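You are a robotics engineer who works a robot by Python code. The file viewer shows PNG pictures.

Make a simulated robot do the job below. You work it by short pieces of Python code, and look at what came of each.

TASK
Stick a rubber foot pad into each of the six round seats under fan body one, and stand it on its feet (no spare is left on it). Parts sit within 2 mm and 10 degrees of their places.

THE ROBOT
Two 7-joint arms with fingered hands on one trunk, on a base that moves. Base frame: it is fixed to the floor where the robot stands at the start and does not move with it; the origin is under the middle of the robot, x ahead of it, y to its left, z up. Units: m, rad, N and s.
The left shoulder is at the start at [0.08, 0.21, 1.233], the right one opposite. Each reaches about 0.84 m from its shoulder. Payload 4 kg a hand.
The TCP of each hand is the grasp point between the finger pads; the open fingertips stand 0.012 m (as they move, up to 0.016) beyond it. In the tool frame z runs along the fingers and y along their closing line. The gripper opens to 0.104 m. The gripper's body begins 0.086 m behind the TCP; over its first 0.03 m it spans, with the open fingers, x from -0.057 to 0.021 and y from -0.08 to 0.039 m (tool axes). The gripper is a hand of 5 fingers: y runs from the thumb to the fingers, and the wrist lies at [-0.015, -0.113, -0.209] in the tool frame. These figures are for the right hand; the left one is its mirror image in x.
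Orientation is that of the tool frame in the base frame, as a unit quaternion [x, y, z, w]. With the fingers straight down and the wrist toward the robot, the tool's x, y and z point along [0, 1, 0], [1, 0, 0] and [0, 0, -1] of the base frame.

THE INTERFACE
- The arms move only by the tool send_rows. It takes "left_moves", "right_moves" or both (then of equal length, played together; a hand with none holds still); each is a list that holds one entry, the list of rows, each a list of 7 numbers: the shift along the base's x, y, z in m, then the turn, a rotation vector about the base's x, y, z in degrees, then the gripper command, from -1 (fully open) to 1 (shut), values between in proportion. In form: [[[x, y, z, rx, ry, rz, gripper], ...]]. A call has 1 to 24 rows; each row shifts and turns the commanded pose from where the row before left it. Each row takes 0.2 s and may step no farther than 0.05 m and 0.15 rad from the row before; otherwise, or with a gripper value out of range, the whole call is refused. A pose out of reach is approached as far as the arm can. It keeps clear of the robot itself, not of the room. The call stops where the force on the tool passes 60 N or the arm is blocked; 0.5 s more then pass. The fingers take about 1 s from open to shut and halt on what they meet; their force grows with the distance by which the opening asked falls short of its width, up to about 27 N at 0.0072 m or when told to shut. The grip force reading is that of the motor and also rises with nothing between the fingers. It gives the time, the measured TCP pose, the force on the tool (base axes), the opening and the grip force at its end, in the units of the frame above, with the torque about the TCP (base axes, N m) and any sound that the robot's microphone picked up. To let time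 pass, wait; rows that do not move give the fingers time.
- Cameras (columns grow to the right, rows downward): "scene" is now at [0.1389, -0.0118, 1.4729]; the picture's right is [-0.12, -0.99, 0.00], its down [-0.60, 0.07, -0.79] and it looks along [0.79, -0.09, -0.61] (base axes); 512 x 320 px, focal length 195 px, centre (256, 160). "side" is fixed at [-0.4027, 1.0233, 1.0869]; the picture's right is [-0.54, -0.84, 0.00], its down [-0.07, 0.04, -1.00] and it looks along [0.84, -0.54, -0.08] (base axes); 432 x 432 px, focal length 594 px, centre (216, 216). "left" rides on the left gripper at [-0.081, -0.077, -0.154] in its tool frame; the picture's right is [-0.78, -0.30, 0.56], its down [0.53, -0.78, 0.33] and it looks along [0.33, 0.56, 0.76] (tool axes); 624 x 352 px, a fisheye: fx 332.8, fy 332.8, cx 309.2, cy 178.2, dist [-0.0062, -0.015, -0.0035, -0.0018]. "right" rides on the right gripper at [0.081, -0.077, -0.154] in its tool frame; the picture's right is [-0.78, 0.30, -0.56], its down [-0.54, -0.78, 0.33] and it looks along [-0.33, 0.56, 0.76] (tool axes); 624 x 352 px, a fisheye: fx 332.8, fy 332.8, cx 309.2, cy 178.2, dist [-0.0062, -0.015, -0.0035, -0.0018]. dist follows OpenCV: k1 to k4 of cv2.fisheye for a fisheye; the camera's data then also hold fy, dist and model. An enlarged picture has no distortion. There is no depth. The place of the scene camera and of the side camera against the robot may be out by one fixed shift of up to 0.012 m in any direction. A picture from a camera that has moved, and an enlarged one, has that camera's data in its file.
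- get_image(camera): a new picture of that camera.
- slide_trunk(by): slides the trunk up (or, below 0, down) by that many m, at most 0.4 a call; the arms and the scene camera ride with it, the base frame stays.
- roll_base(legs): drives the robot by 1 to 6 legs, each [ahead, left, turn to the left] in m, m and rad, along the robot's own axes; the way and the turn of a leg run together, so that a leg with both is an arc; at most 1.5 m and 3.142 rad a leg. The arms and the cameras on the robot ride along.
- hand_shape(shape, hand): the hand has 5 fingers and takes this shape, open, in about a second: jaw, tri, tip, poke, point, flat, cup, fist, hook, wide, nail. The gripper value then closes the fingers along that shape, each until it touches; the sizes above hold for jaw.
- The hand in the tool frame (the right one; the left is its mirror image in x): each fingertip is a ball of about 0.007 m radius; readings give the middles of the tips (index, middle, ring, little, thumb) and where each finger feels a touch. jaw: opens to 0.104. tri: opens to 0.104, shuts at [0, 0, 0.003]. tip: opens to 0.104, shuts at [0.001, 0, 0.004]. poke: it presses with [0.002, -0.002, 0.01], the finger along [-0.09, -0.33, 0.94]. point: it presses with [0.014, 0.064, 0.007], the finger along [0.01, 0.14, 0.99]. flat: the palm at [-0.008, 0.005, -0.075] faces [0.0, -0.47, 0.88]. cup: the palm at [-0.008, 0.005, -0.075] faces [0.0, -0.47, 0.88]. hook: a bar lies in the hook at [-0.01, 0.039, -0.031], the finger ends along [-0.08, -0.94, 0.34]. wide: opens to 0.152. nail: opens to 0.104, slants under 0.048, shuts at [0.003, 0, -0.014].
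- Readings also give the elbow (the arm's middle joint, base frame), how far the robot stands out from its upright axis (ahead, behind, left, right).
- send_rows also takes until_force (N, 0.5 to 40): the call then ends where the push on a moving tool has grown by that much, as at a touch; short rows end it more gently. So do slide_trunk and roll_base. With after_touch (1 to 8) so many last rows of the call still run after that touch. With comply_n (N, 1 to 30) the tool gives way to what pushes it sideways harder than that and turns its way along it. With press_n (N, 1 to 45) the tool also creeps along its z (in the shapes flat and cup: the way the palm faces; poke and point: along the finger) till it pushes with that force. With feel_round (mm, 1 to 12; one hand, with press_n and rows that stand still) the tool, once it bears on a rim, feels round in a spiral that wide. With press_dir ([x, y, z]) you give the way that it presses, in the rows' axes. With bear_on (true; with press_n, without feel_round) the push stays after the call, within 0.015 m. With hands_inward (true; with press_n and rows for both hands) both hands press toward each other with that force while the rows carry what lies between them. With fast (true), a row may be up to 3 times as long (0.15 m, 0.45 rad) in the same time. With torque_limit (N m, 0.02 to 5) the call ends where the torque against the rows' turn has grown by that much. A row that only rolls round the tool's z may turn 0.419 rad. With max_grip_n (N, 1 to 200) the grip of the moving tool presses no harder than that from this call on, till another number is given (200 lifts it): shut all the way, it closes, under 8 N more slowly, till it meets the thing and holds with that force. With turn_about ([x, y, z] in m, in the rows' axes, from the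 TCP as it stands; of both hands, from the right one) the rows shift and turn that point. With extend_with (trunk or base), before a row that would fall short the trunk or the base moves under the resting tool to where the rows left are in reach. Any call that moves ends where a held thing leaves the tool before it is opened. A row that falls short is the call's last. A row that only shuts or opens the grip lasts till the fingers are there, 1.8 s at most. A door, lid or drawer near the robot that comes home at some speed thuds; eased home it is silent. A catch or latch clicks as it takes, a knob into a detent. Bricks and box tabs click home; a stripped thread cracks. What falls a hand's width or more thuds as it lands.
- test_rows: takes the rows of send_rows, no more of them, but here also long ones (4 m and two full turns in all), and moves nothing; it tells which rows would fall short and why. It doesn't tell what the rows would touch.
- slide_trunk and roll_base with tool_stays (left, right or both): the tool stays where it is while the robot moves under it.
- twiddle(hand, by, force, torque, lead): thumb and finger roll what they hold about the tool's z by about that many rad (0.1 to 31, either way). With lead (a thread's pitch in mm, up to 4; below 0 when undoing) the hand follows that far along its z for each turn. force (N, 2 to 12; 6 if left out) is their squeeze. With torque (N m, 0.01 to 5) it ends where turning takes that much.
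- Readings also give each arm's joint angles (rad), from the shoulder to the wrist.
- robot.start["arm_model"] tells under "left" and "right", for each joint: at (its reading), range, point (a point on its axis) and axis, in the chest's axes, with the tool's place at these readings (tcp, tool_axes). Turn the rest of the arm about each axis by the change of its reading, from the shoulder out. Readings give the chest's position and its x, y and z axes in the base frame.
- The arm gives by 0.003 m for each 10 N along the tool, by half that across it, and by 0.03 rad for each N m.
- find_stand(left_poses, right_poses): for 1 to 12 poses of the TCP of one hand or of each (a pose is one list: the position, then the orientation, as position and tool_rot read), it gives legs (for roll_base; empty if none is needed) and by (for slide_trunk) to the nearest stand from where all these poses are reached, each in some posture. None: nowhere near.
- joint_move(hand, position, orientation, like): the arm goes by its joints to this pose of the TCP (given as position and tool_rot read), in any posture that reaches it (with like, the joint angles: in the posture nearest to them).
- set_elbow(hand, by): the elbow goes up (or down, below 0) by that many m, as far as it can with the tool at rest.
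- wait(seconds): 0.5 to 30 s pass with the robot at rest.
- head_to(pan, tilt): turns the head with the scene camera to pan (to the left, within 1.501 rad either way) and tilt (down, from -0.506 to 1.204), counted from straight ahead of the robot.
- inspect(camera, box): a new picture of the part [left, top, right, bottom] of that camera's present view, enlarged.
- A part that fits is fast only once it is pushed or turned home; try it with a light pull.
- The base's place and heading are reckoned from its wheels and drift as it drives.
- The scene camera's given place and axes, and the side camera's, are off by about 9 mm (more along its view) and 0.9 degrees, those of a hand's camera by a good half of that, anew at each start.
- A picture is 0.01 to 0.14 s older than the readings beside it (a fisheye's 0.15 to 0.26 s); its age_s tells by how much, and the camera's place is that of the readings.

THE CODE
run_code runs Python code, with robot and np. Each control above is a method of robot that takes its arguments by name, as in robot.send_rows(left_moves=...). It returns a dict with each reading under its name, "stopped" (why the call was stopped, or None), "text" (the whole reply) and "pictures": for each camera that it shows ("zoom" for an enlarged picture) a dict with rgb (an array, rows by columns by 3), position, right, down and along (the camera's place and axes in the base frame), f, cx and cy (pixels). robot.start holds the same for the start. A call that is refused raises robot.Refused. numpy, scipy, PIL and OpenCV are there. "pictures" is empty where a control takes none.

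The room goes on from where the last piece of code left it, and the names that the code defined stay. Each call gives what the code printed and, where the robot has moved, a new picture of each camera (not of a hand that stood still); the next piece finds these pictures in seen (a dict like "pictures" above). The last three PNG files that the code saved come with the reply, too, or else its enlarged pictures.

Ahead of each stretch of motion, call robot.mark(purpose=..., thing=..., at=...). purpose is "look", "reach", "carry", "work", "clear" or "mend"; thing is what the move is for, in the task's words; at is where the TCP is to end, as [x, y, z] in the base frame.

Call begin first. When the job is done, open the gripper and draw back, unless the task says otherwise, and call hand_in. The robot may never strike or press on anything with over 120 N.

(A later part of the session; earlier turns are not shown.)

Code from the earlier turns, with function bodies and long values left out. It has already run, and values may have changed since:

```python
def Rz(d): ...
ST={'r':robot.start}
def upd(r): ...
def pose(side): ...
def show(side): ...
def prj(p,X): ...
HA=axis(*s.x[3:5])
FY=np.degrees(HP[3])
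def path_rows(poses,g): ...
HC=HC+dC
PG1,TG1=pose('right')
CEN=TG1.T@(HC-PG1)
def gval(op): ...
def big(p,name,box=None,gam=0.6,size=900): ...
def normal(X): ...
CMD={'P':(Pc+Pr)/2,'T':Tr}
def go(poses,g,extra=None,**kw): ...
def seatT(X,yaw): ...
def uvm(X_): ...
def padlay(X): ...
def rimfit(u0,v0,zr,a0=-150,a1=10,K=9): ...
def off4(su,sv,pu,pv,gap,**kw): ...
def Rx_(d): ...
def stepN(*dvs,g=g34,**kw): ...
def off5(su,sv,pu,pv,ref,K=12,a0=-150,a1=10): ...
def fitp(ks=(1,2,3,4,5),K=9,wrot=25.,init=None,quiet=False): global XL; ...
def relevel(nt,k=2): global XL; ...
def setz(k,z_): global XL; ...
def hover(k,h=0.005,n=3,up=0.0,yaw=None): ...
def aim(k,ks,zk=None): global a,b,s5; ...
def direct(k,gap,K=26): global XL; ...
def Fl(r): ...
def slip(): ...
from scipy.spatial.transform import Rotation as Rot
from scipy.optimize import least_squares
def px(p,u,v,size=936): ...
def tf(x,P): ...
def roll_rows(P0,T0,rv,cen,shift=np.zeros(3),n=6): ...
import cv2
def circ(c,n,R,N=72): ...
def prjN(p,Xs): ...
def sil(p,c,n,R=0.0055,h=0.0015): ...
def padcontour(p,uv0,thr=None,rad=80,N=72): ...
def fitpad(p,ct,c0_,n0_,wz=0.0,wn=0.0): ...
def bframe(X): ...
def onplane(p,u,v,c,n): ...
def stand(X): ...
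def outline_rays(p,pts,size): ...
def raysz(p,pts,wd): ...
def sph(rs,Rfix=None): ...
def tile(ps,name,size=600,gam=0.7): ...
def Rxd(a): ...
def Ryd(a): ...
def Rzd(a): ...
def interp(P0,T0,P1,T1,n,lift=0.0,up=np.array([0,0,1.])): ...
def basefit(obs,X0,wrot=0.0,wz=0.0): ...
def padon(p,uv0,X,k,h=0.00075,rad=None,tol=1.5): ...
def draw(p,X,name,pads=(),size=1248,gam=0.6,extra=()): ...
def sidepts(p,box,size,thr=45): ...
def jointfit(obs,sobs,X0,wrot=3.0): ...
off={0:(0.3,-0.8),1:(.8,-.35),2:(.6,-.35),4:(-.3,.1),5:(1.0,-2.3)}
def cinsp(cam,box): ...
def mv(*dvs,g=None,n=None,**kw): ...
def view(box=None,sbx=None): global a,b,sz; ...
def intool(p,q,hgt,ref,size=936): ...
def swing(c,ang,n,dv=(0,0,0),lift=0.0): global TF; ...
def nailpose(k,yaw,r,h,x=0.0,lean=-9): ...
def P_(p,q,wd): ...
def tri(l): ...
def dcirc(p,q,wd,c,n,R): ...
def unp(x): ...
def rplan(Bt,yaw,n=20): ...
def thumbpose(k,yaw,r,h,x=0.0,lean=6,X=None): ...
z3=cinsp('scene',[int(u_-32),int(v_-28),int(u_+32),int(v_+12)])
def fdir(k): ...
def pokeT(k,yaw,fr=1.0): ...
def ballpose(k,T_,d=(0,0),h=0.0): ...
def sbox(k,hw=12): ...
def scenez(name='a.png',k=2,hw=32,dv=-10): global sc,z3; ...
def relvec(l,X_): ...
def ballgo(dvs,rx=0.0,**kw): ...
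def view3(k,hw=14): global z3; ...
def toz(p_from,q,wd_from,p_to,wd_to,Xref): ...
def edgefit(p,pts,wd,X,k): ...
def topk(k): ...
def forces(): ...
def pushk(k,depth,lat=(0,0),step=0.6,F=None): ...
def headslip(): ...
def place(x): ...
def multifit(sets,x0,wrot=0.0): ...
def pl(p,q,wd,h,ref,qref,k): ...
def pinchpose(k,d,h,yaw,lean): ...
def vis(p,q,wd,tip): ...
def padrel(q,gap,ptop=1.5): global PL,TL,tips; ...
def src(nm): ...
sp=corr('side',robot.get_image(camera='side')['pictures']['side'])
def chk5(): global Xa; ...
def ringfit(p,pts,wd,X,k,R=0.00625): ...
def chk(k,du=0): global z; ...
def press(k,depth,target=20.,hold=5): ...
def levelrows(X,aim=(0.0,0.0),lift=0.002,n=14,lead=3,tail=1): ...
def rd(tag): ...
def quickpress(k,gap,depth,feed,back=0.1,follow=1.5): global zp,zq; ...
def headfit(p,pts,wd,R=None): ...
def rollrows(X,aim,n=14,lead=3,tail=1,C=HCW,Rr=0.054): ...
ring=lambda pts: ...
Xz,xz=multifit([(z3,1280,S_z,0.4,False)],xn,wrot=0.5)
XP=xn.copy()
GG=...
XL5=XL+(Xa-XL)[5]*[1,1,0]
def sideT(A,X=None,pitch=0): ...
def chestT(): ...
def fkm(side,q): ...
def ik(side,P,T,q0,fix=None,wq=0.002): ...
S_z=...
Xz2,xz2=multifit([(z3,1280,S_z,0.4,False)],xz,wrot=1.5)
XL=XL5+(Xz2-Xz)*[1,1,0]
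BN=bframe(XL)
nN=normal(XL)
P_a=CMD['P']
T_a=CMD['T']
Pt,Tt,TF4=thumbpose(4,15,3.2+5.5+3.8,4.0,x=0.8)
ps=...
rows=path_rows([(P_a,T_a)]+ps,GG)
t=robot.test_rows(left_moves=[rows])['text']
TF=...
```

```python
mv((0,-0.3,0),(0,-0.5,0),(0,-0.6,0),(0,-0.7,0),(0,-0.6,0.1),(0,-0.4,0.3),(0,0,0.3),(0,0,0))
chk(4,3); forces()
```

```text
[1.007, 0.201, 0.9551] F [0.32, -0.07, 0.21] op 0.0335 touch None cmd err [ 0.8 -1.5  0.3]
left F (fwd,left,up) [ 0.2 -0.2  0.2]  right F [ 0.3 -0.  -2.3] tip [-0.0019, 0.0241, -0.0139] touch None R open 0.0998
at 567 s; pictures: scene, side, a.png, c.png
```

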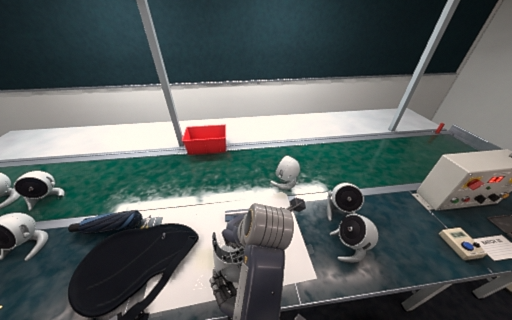

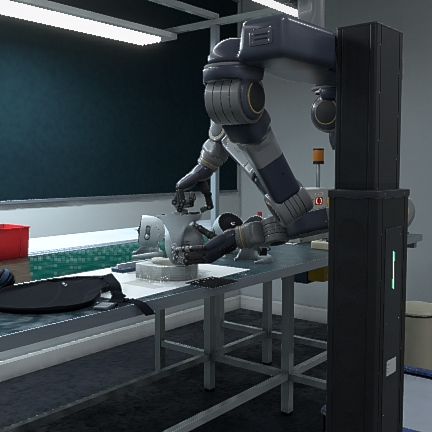

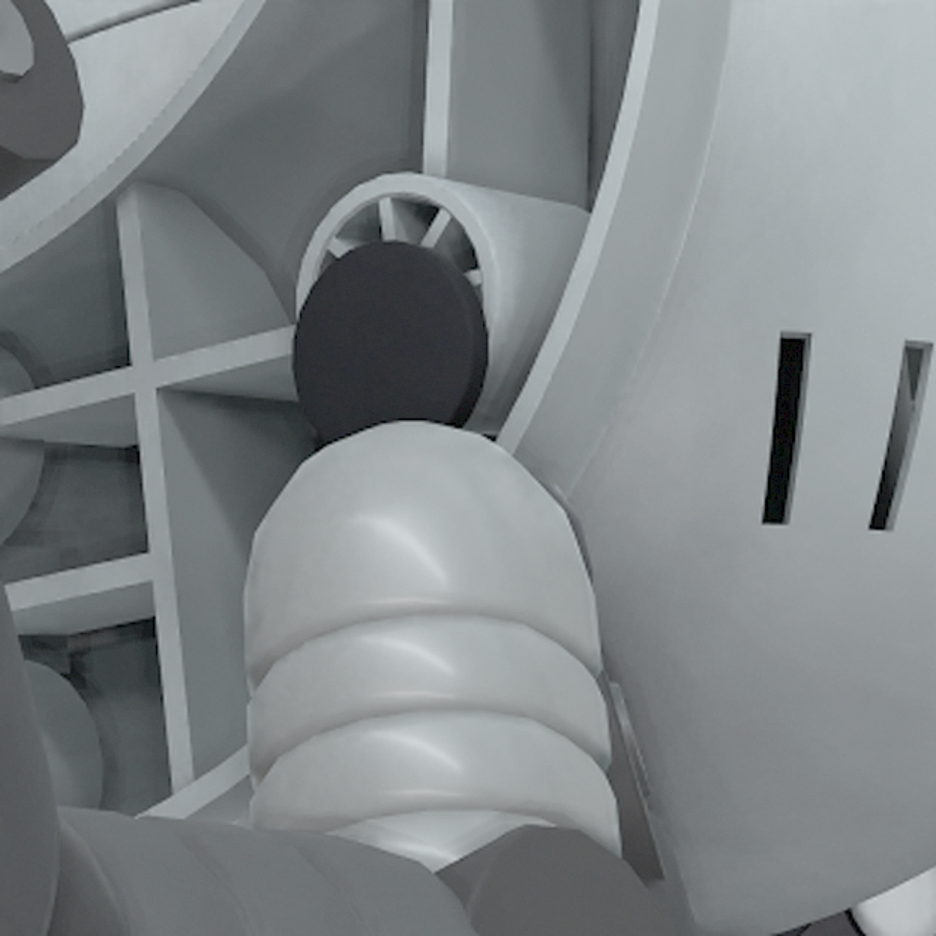

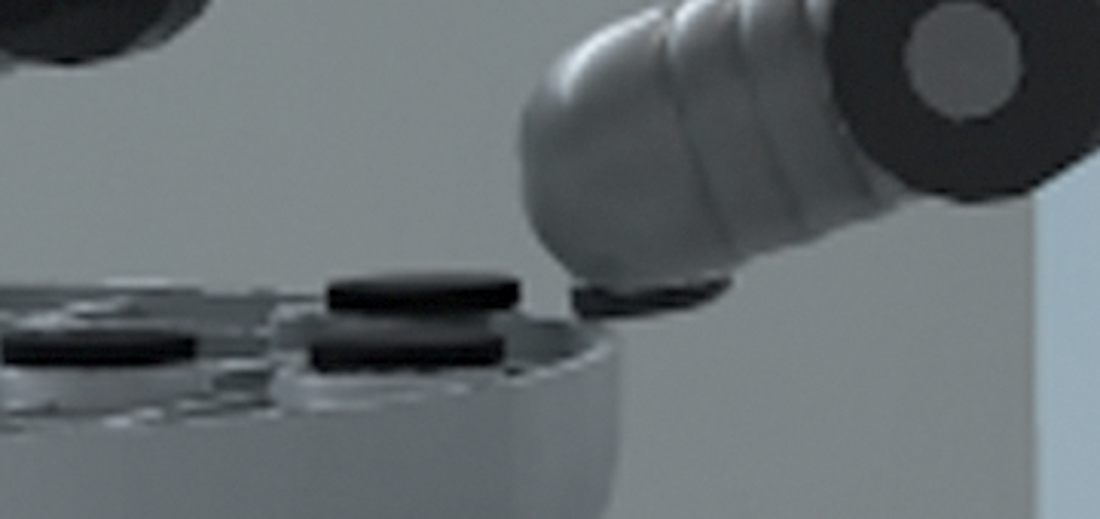

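```python
mv((0.3,0.4,0.05),(0.3,0.5,0.05),(0.1,0.5,0),*[(-0.1,0.5,0.0)]*6,(0,0,0),until_force=1.1)
chk(4,3); forces()
```

```text
[1.0124, 0.2057, 0.9542] F [0.2, -0.03, 0.58] op 0.0335 touch [None, None, None, None, [0.0007, -0.0185, -0.0065]] cmd err [-0.1  1.2  1.1]
left F (fwd,left,up) [ 0.2 -0.1  0.6]  right F [-0.2 -0.1 -1.7] tip [-0.0019, 0.0241, -0.0139] touch None R open 0.0998
at 569 s; pictures: scene, left, side, a.png, c.png
```

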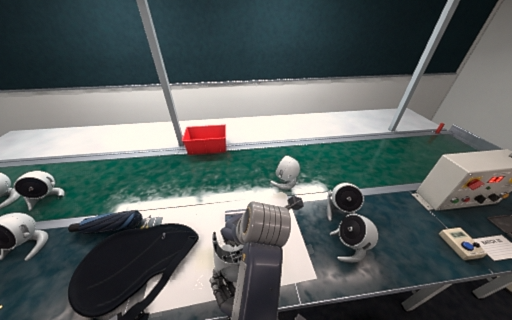

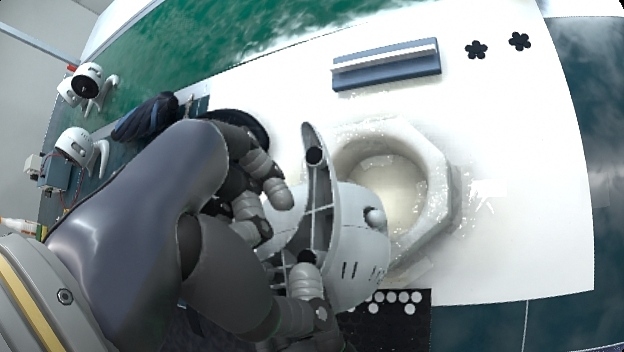

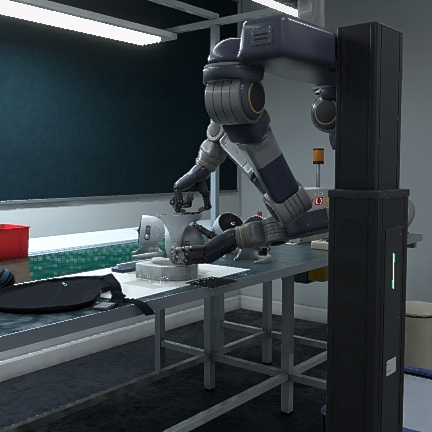

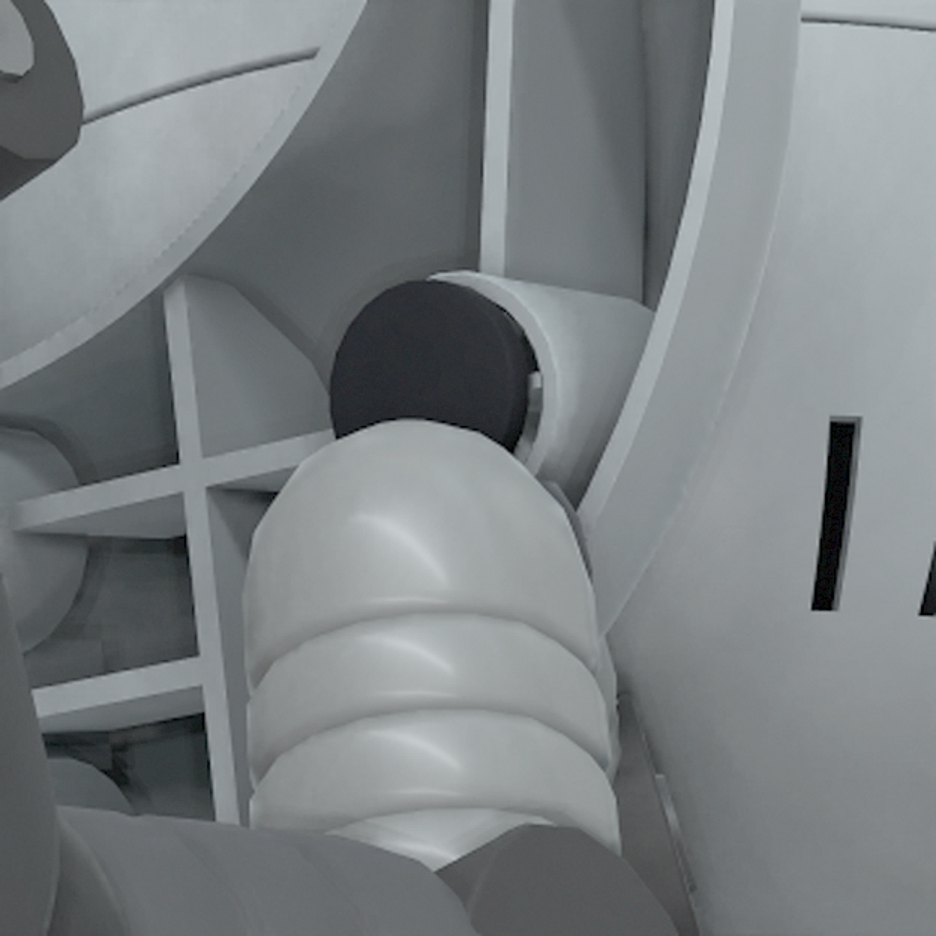

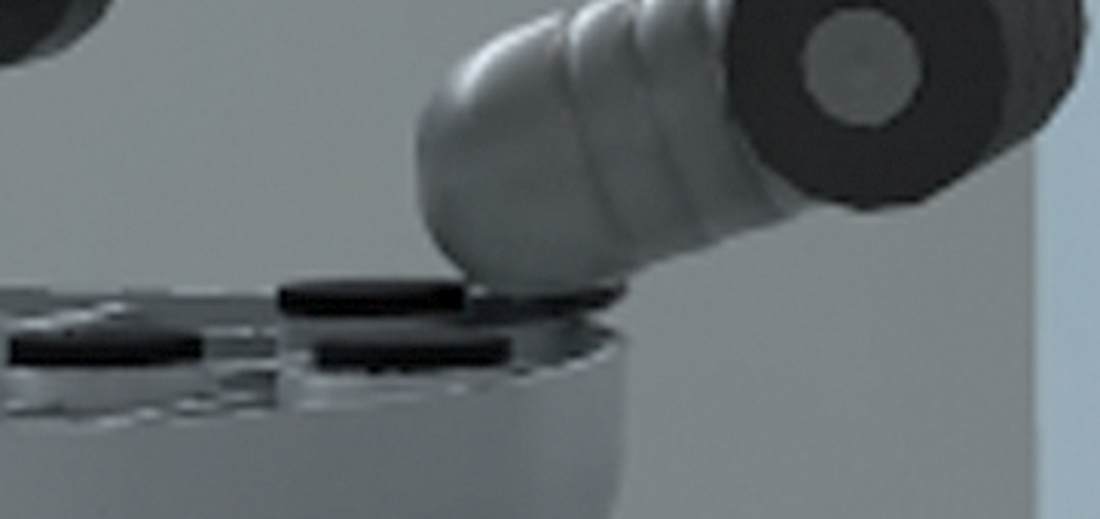

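```python
off[4]=np.array([-0.1,1.1])
P_a=CMD['P']; T_a=CMD['T']
ps=[(P_a+TF@np.array(d)*1e-3,T_a) for d in [(0,-0.3,-0.4),(0,-1.0,-1.0),(0,-2,-2.5),(0,-2.5,-6),(0,-2.5,-12)]]
TGL=seatT(XL,-40); PGL=XL[3]+BN@np.array([20,30.6,-5.5])*1e-3
Ppre=PGL+nN*0.040
ps+=interp(ps[-1][0],T_a,Ppre,TGL,19,lift=0.006)
rows=path_rows([(P_a,T_a)]+ps,GG)
t=robot.test_rows(left_moves=[rows])['text']; print(t[:300])
if t.startswith('every row'):
    robot.mark(purpose='reach',thing='fan body one',at=list(map(float,PGL)))
    go(ps,GG); upd(robot.hand_shape(shape='tri',hand='left')); upd(robot.wait(seconds=0.5)); TF=TGL.copy()
    show('left'); show('right')
    a=cinsp('left',[260,100,500,340]); draw(a,XL,'a.png',size=1200)
    SBX=sbox(1,hw=30); sz=cinsp('side',SBX); big(sz,'c.png',size=864)
```

```text
every row is in reach
left fingertips at the last pose, as now bent (base frame): [[0.992, 0.244, 1.009], [0.966, 0.26, 1.042], [0.965, 0.276, 1.05], [0.966, 0.287, 1.057], [0.944, 0.251, 1.01]]
left {'position': [0.9695, 0.249, 0.9951], 'tool_rot': [0.752, 0.659, -0.006, 0.003], 'wrist_force': [0.4, -0.1, -1.1], 'mean force': [-0.32, -0.1, -0.15], 'ft_torque': [0.04, -0.01, -0.02], 'opening': 0.1012, 'grip_force': 0.0, 'shape': 'tri', 'fingertips': [[-0.0079, 0.0544, 0.0044], [0.009, 0.0584, 0.004], [0.0256, -0.0072, -0.055], [0.0361, -0.0073, -0.0618], [0.0003, -0.06, 0.0026]], 'joint angles': [-1.328, 0.614, 0.988, 2.19, -0.396, -1.836, -0.422], 'elbow': [0.6942, 0.1742, 0.9767]}
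right {'position': [0.9821, 0.2389, 0.8952], 'tool_rot': [-0.388, 0.434, -0.161, 0.797], 'wrist_force': [0.2, -0.2, -1.5], 'mean force': [-0.12, -0.6, -1.05], 'ft_torque': [-0.02, -0.01, 0.01], 'opening': 0.0998, 'grip_force': 26.7, 'shape': 'wide', 'fingertips': [[0.0062, 0.0652, 0.0003], [-0.0101, 0.0553, 0.0039], [-0.031, 0.0502, 0.0008], [-0.0437, 0.052, -0.0166], [0.0017, -0.0435, 0.0052]], 'touch': [[0.0071, 0.0605, -0.001], [-0.0095, 0.0552, 0.0039], [-0.0261, 0.0465, 0.0009], None, [0.0033, -0.0405, 0.0027]], 'joint angles': [-0.031, -0.508, -0.473, 1.791, 1.688, -0.094, 1.82], 'elbow': [0.6066, -0.1378, 0.9716]}
at 576 s; pictures: scene, left, side, a.png, c.png
```

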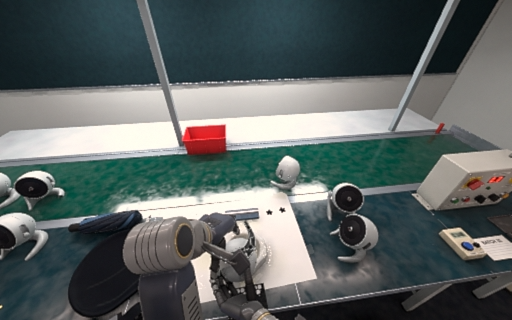

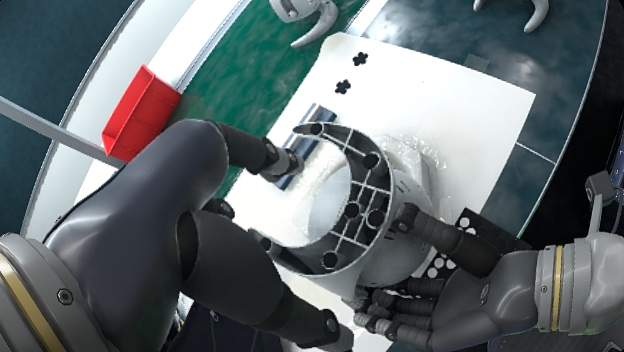

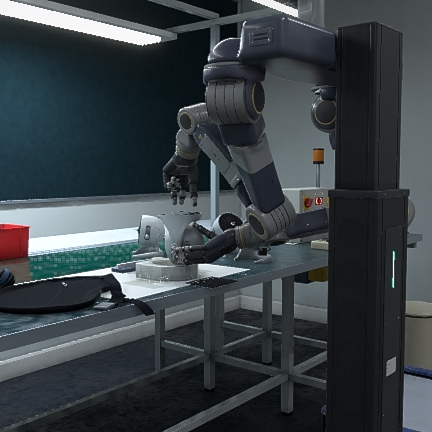

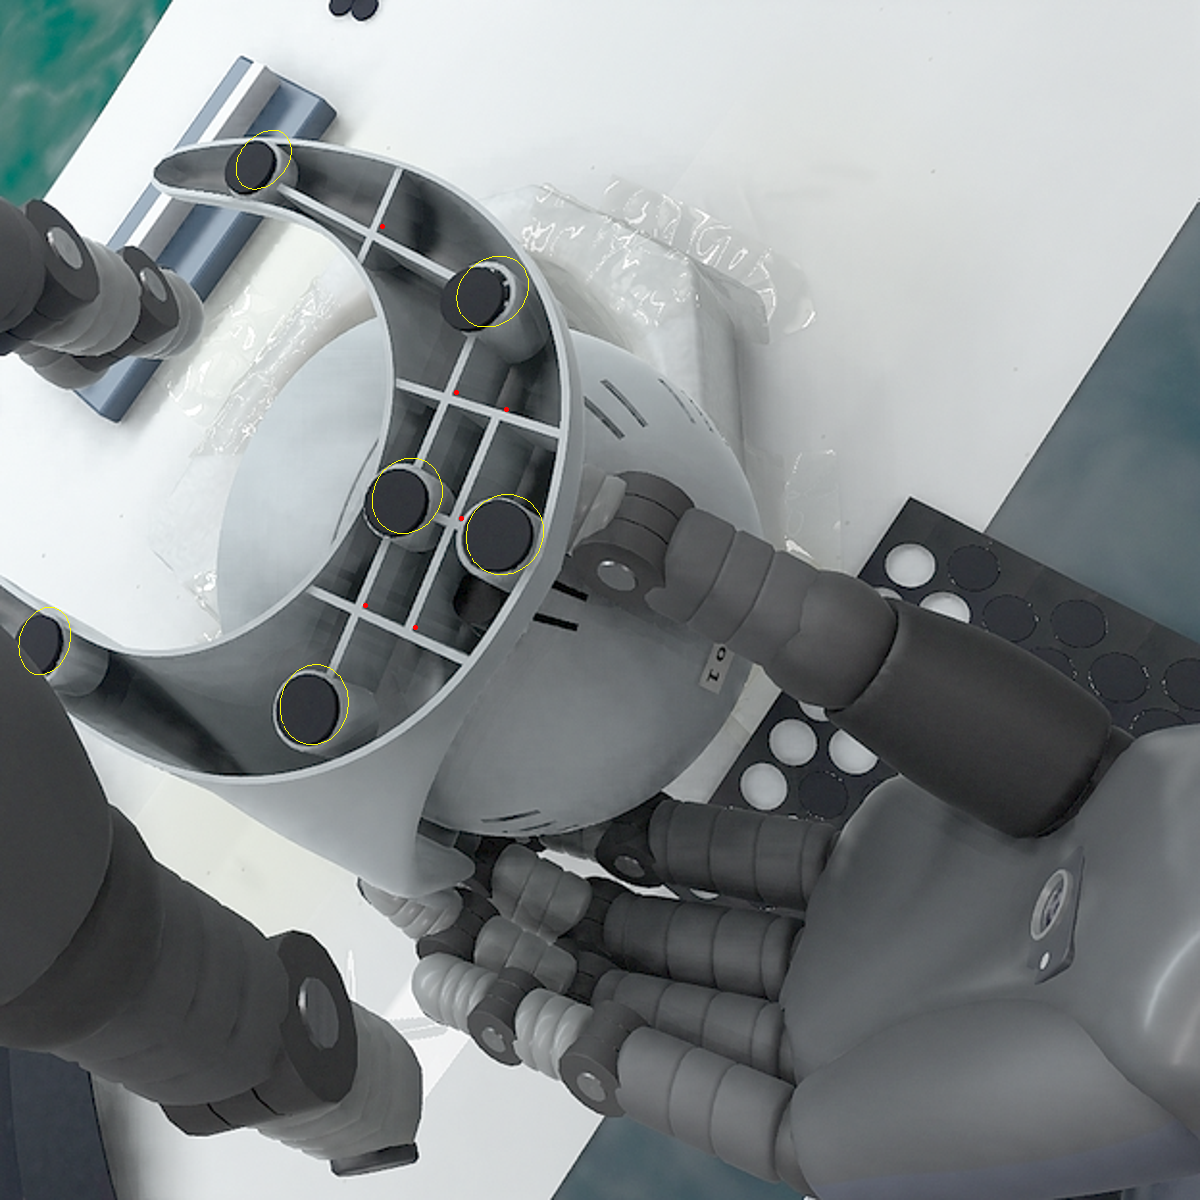

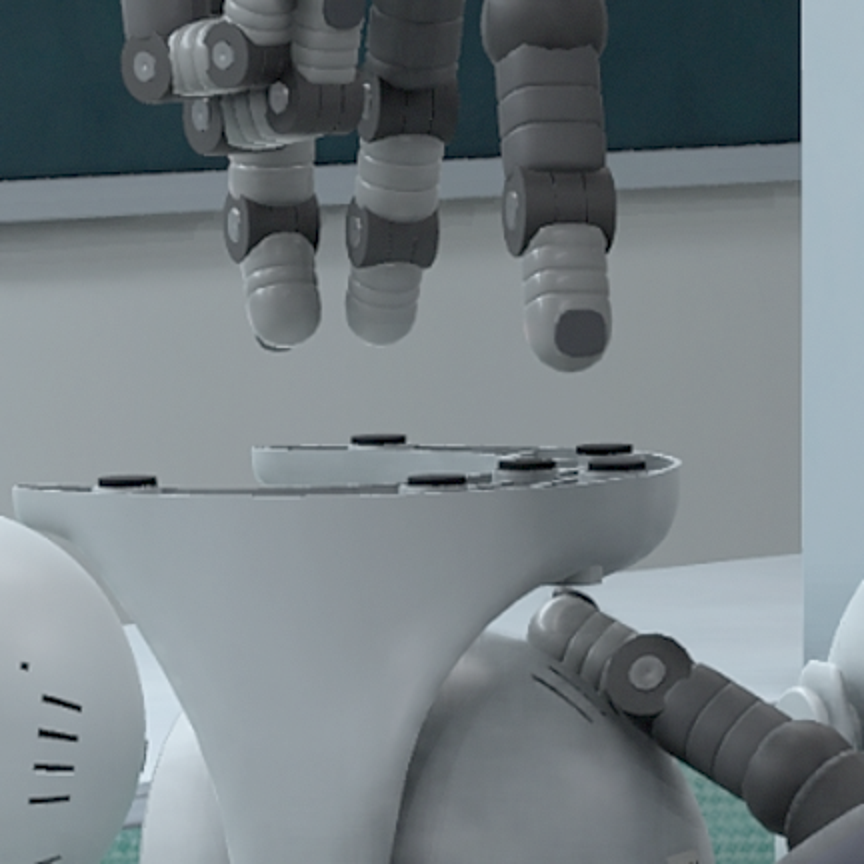

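```python
S_a={8:(375,234),7:(450,395),10:(498,414),9:(453,521),6:(359,610),11:(411,630),(2,-0.2,0.3,1.5):(398,502),(3,-0.45,-0.35,1.5):(499,535),(1,-0.45,-0.22,1.5):(308,709),(0,0.3,-0.8,1.5):(40,644)}
S_s={(0,0.3,-0.8,0.75):(128,481),(2,-0.2,0.3,0.75):(526,465),(3,-0.45,-0.35,0.75):(616,466),(1,-0.45,-0.22,0.75):(437,480),(5,0,0,0.75):(378,439),(4,0,1,0.75):(604,449)}
Xa,xa=multifit([(a,1200,S_a,0.4,False)],XP)
for k,q in {5:(253,166),4:(477,299)}.items(): print(k,padon(a,px(a,*q,1200),Xa,k)[:3])
Xn,xn=multifit([(a,1200,S_a,0.4,True),(sz,864,S_s,0.3,True),(a,1200,{6:(359,610)},1.0,False),(sz,864,{(1,-0.45,-0.22,0.75):(437,480)},2.0,False)],xa)
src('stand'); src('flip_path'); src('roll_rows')
print(np.round(TG1,3),PG1,HC,FY,HA if 'HA' in globals() else None)
```

```text
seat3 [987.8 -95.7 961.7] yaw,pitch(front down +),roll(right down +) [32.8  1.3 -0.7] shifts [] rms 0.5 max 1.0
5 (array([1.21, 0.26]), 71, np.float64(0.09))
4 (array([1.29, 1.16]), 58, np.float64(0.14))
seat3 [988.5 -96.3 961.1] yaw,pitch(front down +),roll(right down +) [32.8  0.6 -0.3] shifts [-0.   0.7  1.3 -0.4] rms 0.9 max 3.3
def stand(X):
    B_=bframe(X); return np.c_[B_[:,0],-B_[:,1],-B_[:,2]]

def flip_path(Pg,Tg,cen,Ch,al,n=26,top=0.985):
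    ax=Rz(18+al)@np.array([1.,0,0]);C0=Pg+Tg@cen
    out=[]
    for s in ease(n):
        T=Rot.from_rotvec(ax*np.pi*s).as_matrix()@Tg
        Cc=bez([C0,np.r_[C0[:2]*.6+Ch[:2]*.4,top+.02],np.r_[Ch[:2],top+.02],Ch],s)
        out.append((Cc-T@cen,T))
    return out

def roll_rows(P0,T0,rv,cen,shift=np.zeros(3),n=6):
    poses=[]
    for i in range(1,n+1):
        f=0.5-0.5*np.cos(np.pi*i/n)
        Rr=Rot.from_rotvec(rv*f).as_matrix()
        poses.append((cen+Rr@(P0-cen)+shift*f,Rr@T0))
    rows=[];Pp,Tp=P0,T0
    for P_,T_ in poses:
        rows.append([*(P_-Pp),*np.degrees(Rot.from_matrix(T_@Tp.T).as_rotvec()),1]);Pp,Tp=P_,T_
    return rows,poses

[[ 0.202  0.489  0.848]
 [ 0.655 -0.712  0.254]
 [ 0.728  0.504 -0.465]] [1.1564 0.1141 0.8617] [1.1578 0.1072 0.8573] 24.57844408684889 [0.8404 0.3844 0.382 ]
at 576 s; pictures: none, as the robot has not moved
```

```python
XL=Xn.copy(); XP=xn.copy(); BN=bframe(XL); nN=normal(XL)
u_,v_=prj(sp,XL[2]+BN@np.array([13,0,-88])*1e-3)
zz=cinsp('side',[int(u_-35),int(v_-42),int(u_+35),int(v_+28)]); big(zz,'c.png',size=1000,gam=0.7)
rr=cinsp('right',[150,60,450,350]); big(rr,'b.png',size=1000,gam=0.6)
print(CEN)
```

```text
[-0.0074  0.0034  0.0015]
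at 576 s; pictures: c.png, b.png
```

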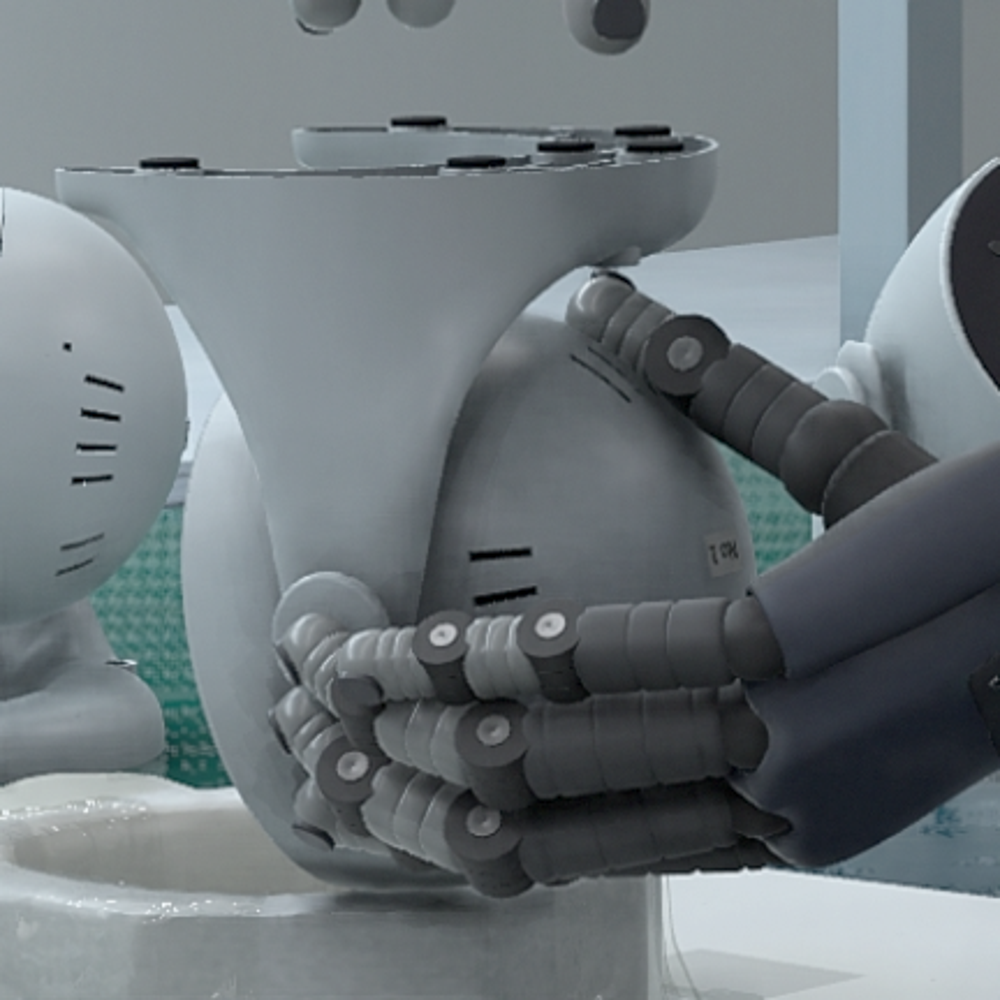

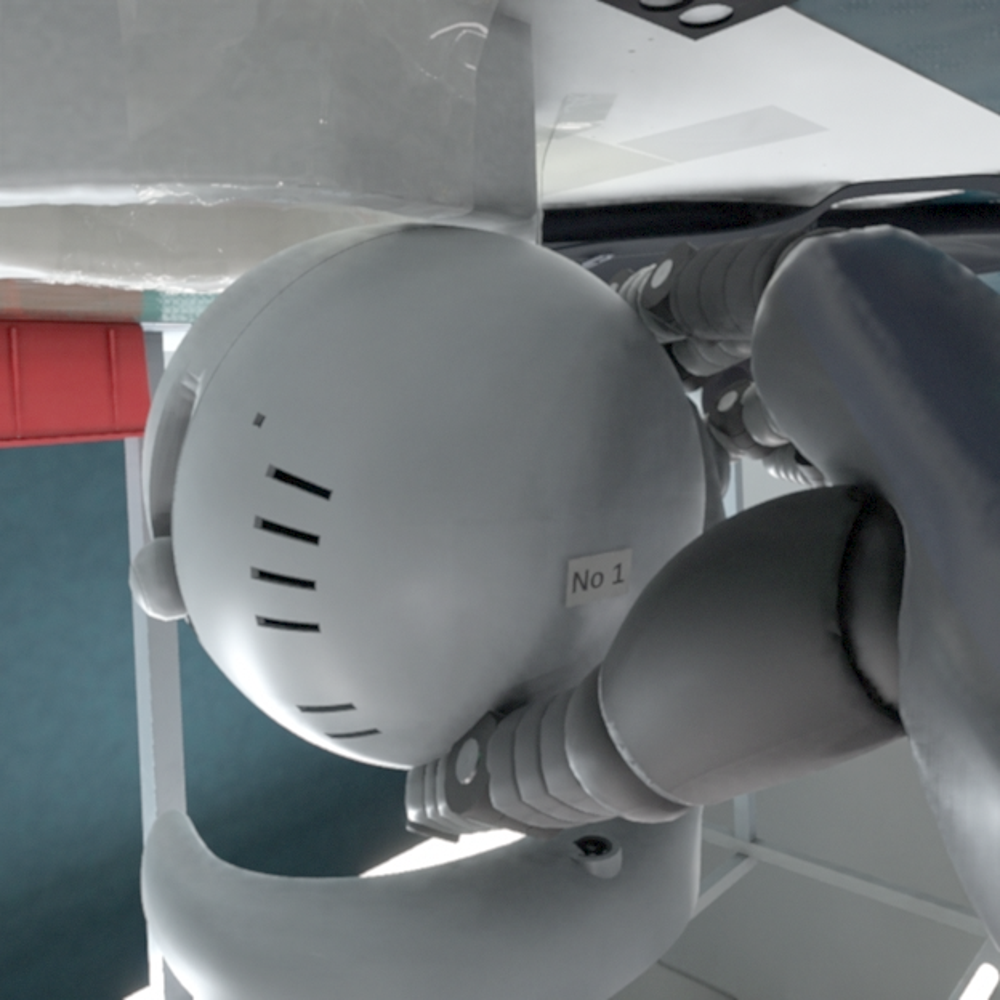

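```python
OUT=[(a,1200,[(575,335),(620,355),(670,395),(720,450),(755,510),(762,545),(745,690),(700,755),(660,790),(600,822),(540,835),(470,832),(218,600),(232,500),(275,410),(330,345)]),
 (zz,1000,[(525,315),(560,321),(700,415),(730,480),(750,560),(756,590),(330,882),(400,890),(185,520),(183,600),(205,720),(260,820)]),
 (rr,1000,[(143,470),(160,380),(215,300),(300,245),(430,225),(530,240),(610,290),(680,375),(703,460),(704,530),(400,768),(320,748),(240,688),(190,620)])]
th=np.linspace(0,2*np.pi,48,endpoint=False)
def headpts(x):
    C=XL[3]+BN@np.array([x[0],x[1],x[2]])*1e-3; Rh=BN@Ryd(x[3])
    s=np.r_[-np.sin(np.linspace(np.pi/2,0,16))*x[5],np.linspace(4,x[7],8)]
    r=np.where(s<0,x[4]*np.sqrt(np.clip(1-(s/x[5])**2,0,1)),x[4]*np.sqrt(np.clip(1-(s/x[6])**2,0,1)))
    return C+np.array([[si,ri*np.cos(t),ri*np.sin(t)] for si,ri in zip(s,r) for t in th])@Rh.T*1e-3
def f(x):
    Pn=headpts(x); r=[]
    for j,(p,wd,pts) in enumerate(OUT):
        mm=np.linalg.norm(XL[3]-[0,0,0.087]-p['position'])/p['f']*1e3
        q=prjN(p,Pn)+x[8+2*j:10+2*j]/mm; hl=cv2.convexHull(q.astype(np.float32))
        r+=[cv2.pointPolygonTest(hl,tuple(map(float,P_(p,u,wd))),True)*mm for u in pts]
    return np.r_[r,x[8:]*0.4,x[1]*0.5,(x[7]-35)*0.1,(x[6]-80)*0.03,(x[3]-20)*0.05]
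x0=np.r_[33,0,-87,20,54,56,80,35,np.zeros(6)]
s_=least_squares(f,x0,jac=lambda x:np.array([(f(x+e)-f(x-e))/0.6 for e in np.eye(len(x))*0.3]).T); xh=s_.x
print('centre',np.round(xh[:3],1),'pitch',round(xh[3],1),'R,rear,front,len',np.round(xh[4:8],1),'shifts',np.round(xh[8:],1),'rms',np.sqrt(np.mean(s_.fun**2)))
HCW=XL[3]+BN@xh[:3]*1e-3; PR,TR=pose('right'); print(uvm(HCW),'in right tool',np.round(TR.T@(HCW-PR)*1e3,1))
Rh=BN@Ryd(xh[3])
for i,t in enumerate(ST['r']['right_touch']):
    if t: print(i,np.round(Rh.T@(PR+TR@np.array(t)-HCW)*1e3,1))
Tdes=stand(XL)@Rz(FY).T@TG1; print(np.round(Tdes,2),'turn from now',np.round(np.degrees(Rot.from_matrix(Tdes@TR.T).as_rotvec()),1),'in head frame',np.round(Rh.T@Tdes,2))
```

```text
centre [ 40.8  -2.5 -86.4] pitch 10.0 R,rear,front,len [ 56.2  59.8 102.3  25.4] shifts [-4.5  2.4 -4.1 -0.9  0.8  3.3] rms 0.7682927806618619
[1028.5  -88.4  874.6] in right tool [28.1 10.4 10. ]
0 [  5.7  46.9 -29. ]
1 [  3.5  57.  -14.1]
2 [-6.9 65.4 -0.7]
4 [-33.7  -9.6  45.1]
[[ 0.66 -0.34  0.67]
 [-0.18  0.79  0.58]
 [-0.73 -0.51  0.46]] turn from now [18.9  2.8 17.6] in head frame [[ 0.58  0.23  0.78]
 [-0.51  0.85  0.12]
 [-0.64 -0.47  0.61]]
at 576 s; pictures: none, as the robot has not moved
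```

```python
TGL=seatT(XL,-40); PGL=XL[3]+BN@np.array([20,30.6,-5.0])*1e-3; TF=TGL.copy()
GG=gval(0.048)
ps=interp(CMD['P'],CMD['T'],PGL+nN*0.014,TGL,6); ps+=interp(ps[-1][0],TGL,PGL,TGL,6)
robot.mark(purpose='reach',thing='fan body one',at=list(map(float,PGL)))
go(ps,GG,until_force=1.2); upd(robot.wait(seconds=0.5)); show('left'); forces()
a=cinsp('left',[240,60,460,300]); draw(a,XL,'a.png',size=1200)
sz=cinsp('side',SBX); big(sz,'c.png',size=864)
```

```text
left {'position': [0.9696, 0.2512, 0.9543], 'tool_rot': [0.749, 0.662, -0.007, 0.002], 'wrist_force': [-0.5, -0.1, 0.8], 'mean force': [0.19, 0.28, -0.17], 'ft_torque': [-0.01, 0.02, 0.0], 'opening': 0.0478, 'grip_force': 0.1, 'shape': 'tri', 'fingertips': [[-0.0087, 0.0313, 0.0038], [0.0095, 0.0311, 0.004], [0.0247, -0.0075, -0.055], [0.0362, -0.0077, -0.061], [-0.0002, -0.0318, 0.0028]], 'joint angles': [-1.452, 0.459, 1.122, 2.164, -0.286, -1.7, -0.328], 'elbow': [0.6589, 0.2054, 0.9557]}
left F (fwd,left,up) [ 0.3  0.1 -0.2]  right F [-0.1 -0.4 -1.2] tip [-0.0087, 0.0313, 0.0038] touch None R open 0.0998
at 579 s; pictures: scene, left, side, a.png, c.png
```

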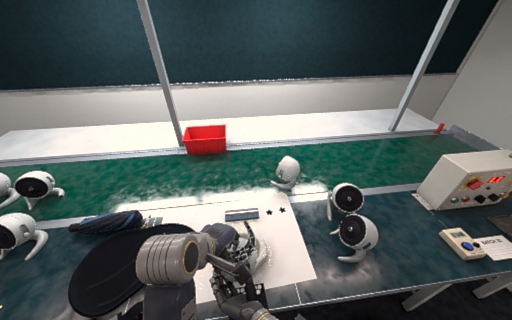

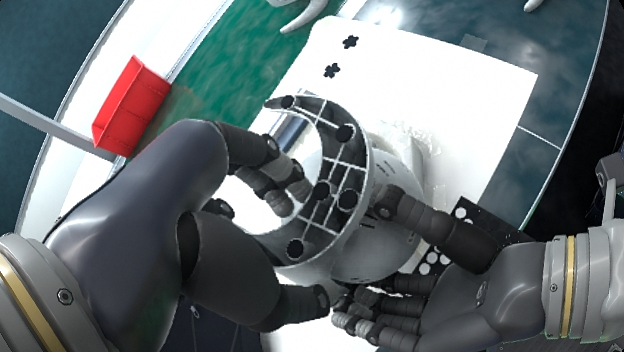

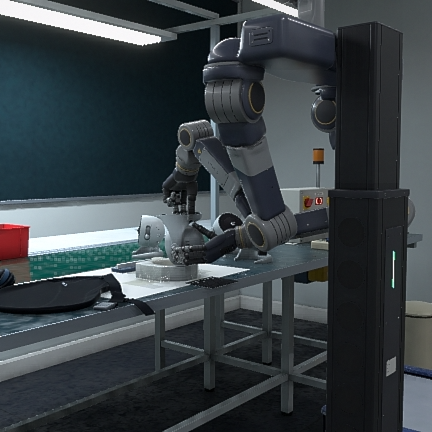

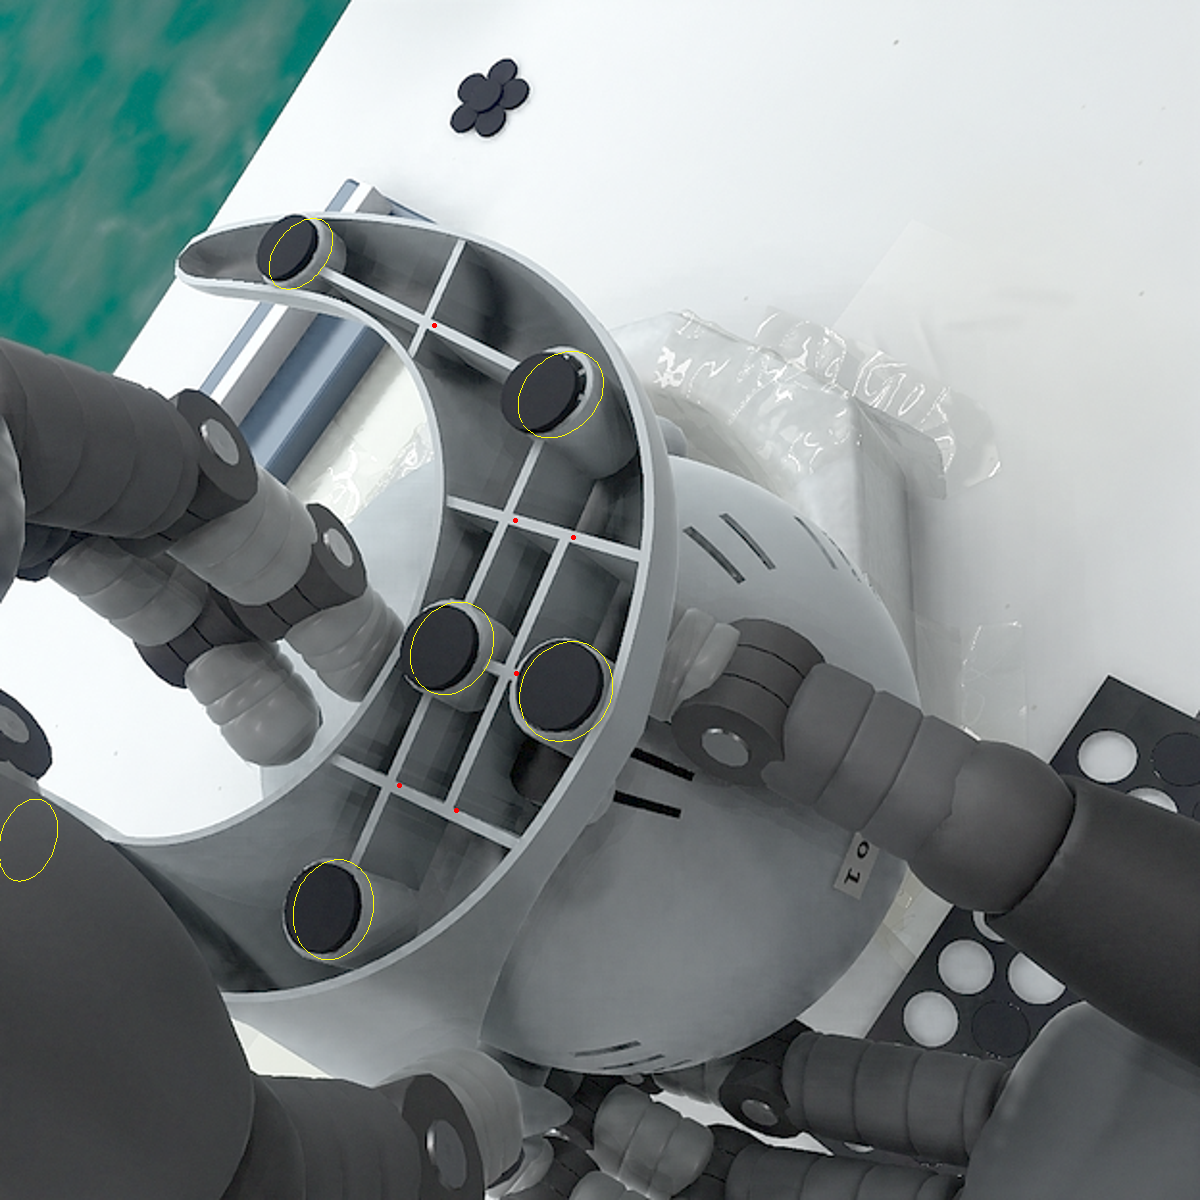

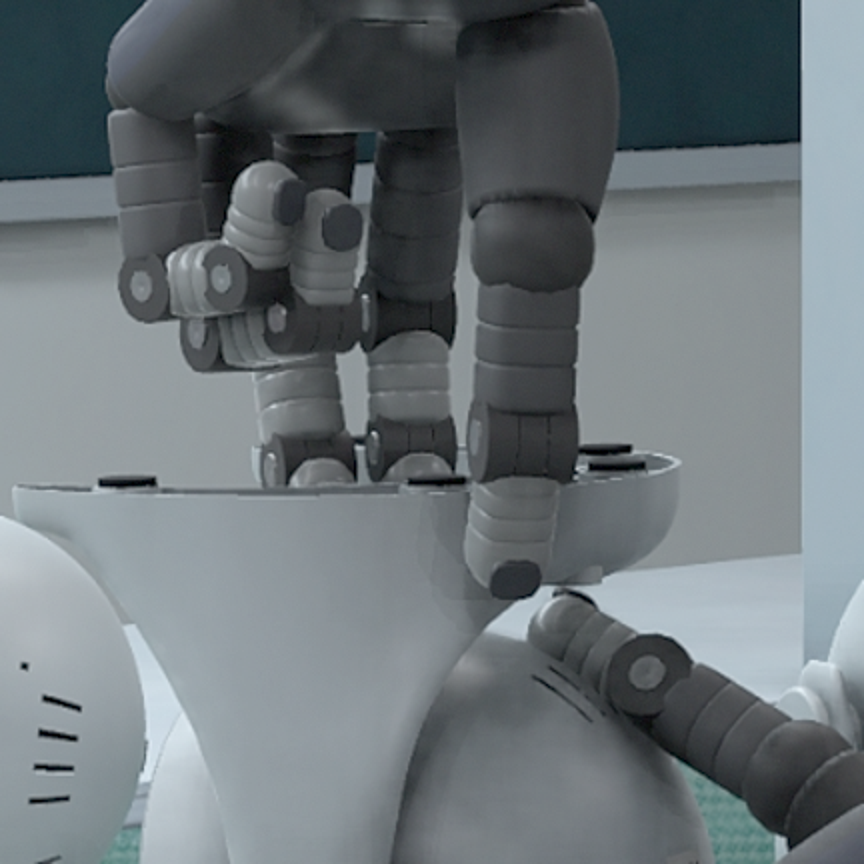

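```python
S_a={8:(427,323),7:(510,517),10:(565,536),9:(507,671),6:(392,784),11:(450,810),(2,-0.2,0.3,1.5):(438,648),(3,-0.45,-0.35,1.5):(560,686),(1,-0.45,-0.22,1.5):(322,907)}
Xa,xa=multifit([(a,1200,S_a,0.4,False)],XP,wrot=0.5); Ba=bframe(Xa)
for k,q in {5:(289,248),4:(541,393)}.items(): print(k,padon(a,px(a,*q,1200),Xa,k)[:3])
PL,TL=pose('left')
for t in np.array(ST['r']['left_fingertips'])[[0,1,4]]: print(np.round((PL+TL@t-Xa[3])@Ba*1e3,1))
edge=lambda pts:np.round(np.array([TL.T@(onplane(a,*P_(a,q,1200),Xa[3]-normal(Xa)*0.0011,normal(Xa))-PL)*1e3 for q in pts]),1)
print('inner edge in tool',edge([(418,600),(390,665),(350,725),(310,768),(260,805),(200,832)]).tolist())
print('outer edge in tool',edge([(520,848),(470,905),(410,955),(350,985),(290,1000),(230,1002)]).tolist())
b=cinsp('left',[265,80,365,160]); big(b,'b.png',size=1000,gam=0.55)
```

```text
seat3 [988.7 -96.  962. ] yaw,pitch(front down +),roll(right down +) [32.9  0.2 -0.4] shifts [] rms 0.41 max 0.9
5 (array([ 0.48, -0.03]), 71, np.float64(0.06))
4 (array([1.27, 0.78]), 60, np.float64(0.11))
[ 38.    4.5 -11.8]
[ 49.6  18.6 -12.3]
[ -4.8  51.6 -10.1]
inner edge in tool [[-23.5, 27.9, -6.6], [-16.4, 21.8, -6.7], [-8.0, 17.3, -6.7], [-0.3, 15.0, -6.8], [8.7, 14.3, -6.9], [19.2, 15.8, -7.1]]
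outer edge in tool [[-24.1, -9.7, -6.1], [-15.5, -12.9, -6.2], [-5.7, -14.6, -6.3], [3.5, -14.2, -6.5], [12.4, -12.0, -6.6], [21.3, -8.2, -6.8]]
at 579 s; pictures: b.png
```

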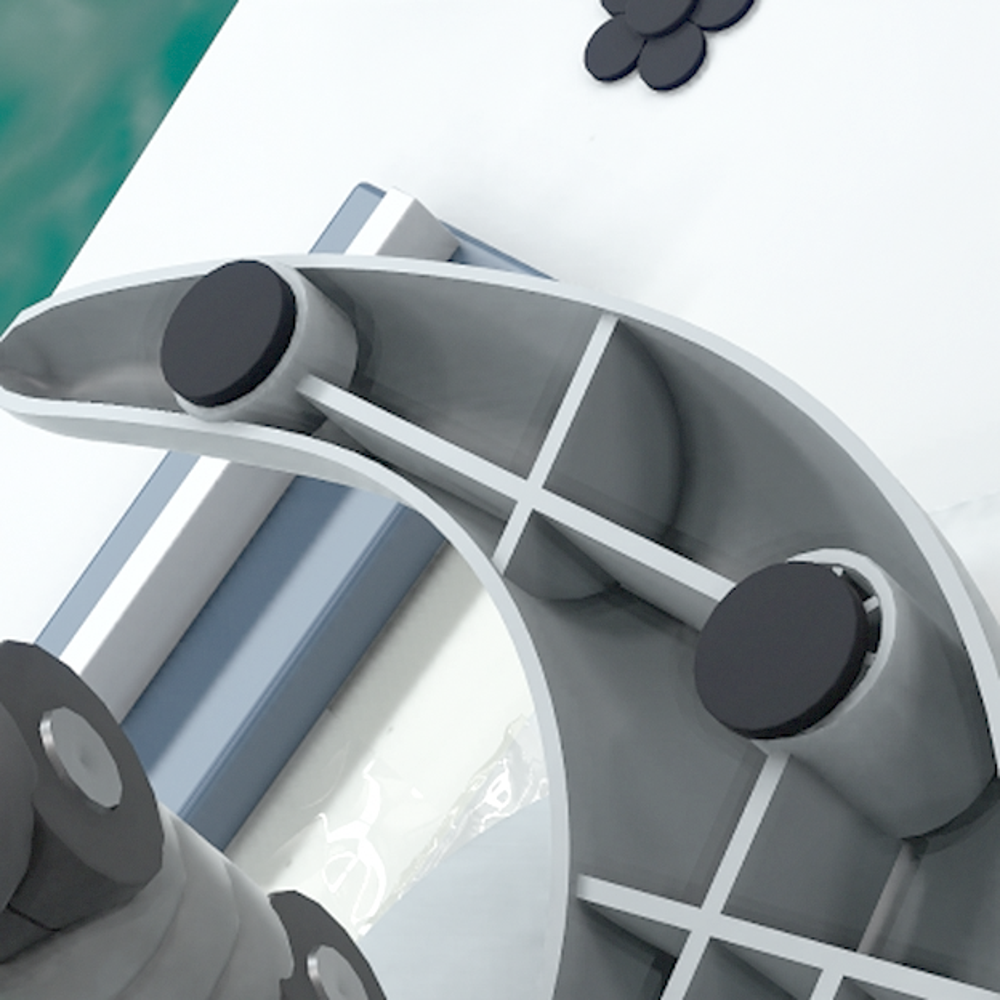

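```python
robot.mark(purpose='reach',thing='fan body one',at=list(map(float,CMD['P'])))
r=upd(robot.send_rows(left_moves=[[[0,0,0,0,0,0,gval(o)] for o in (0.042,0.038,0.034,0.031,0.028,0.025,0.022)]+[[0,0,0,0,0,0,1]]*2],max_grip_n=3)); GG=1
upd(robot.wait(seconds=0.5)); show('left'); forces()
a=cinsp('left',[240,60,460,300]); draw(a,Xa,'a.png',size=1200)
sz=cinsp('side',SBX); big(sz,'c.png',size=864)
```

```text
left {'position': [0.9693, 0.2512, 0.9545], 'tool_rot': [0.75, 0.662, -0.007, 0.002], 'wrist_force': [-1.0, 0.5, 1.3], 'mean force': [-1.09, 0.19, 0.61], 'ft_torque': [0.02, 0.01, 0.02], 'opening': 0.0285, 'grip_force': 2.5, 'shape': 'tri', 'fingertips': [[-0.0091, 0.0227, 0.0046], [0.0091, 0.0214, 0.0044], [0.0251, -0.0061, -0.0596], [0.0361, -0.007, -0.0668], [0.0005, -0.0219, 0.0029]], 'touch': [[-0.0099, 0.0172, 0.0029], [0.0078, 0.014, 0.0015], None, None, [0.0002, -0.0151, 0.0039]], 'joint angles': [-1.452, 0.459, 1.122, 2.164, -0.286, -1.7, -0.328], 'elbow': [0.6589, 0.2054, 0.9557]}
left F (fwd,left,up) [-0.8  0.8  0.6]  right F [ 0.8 -1.3 -0.4] tip [-0.0091, 0.0227, 0.0046] touch [-0.0099, 0.0172, 0.0029] R open 0.0998
at 583 s; pictures: scene, left, side, a.png, c.png
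```

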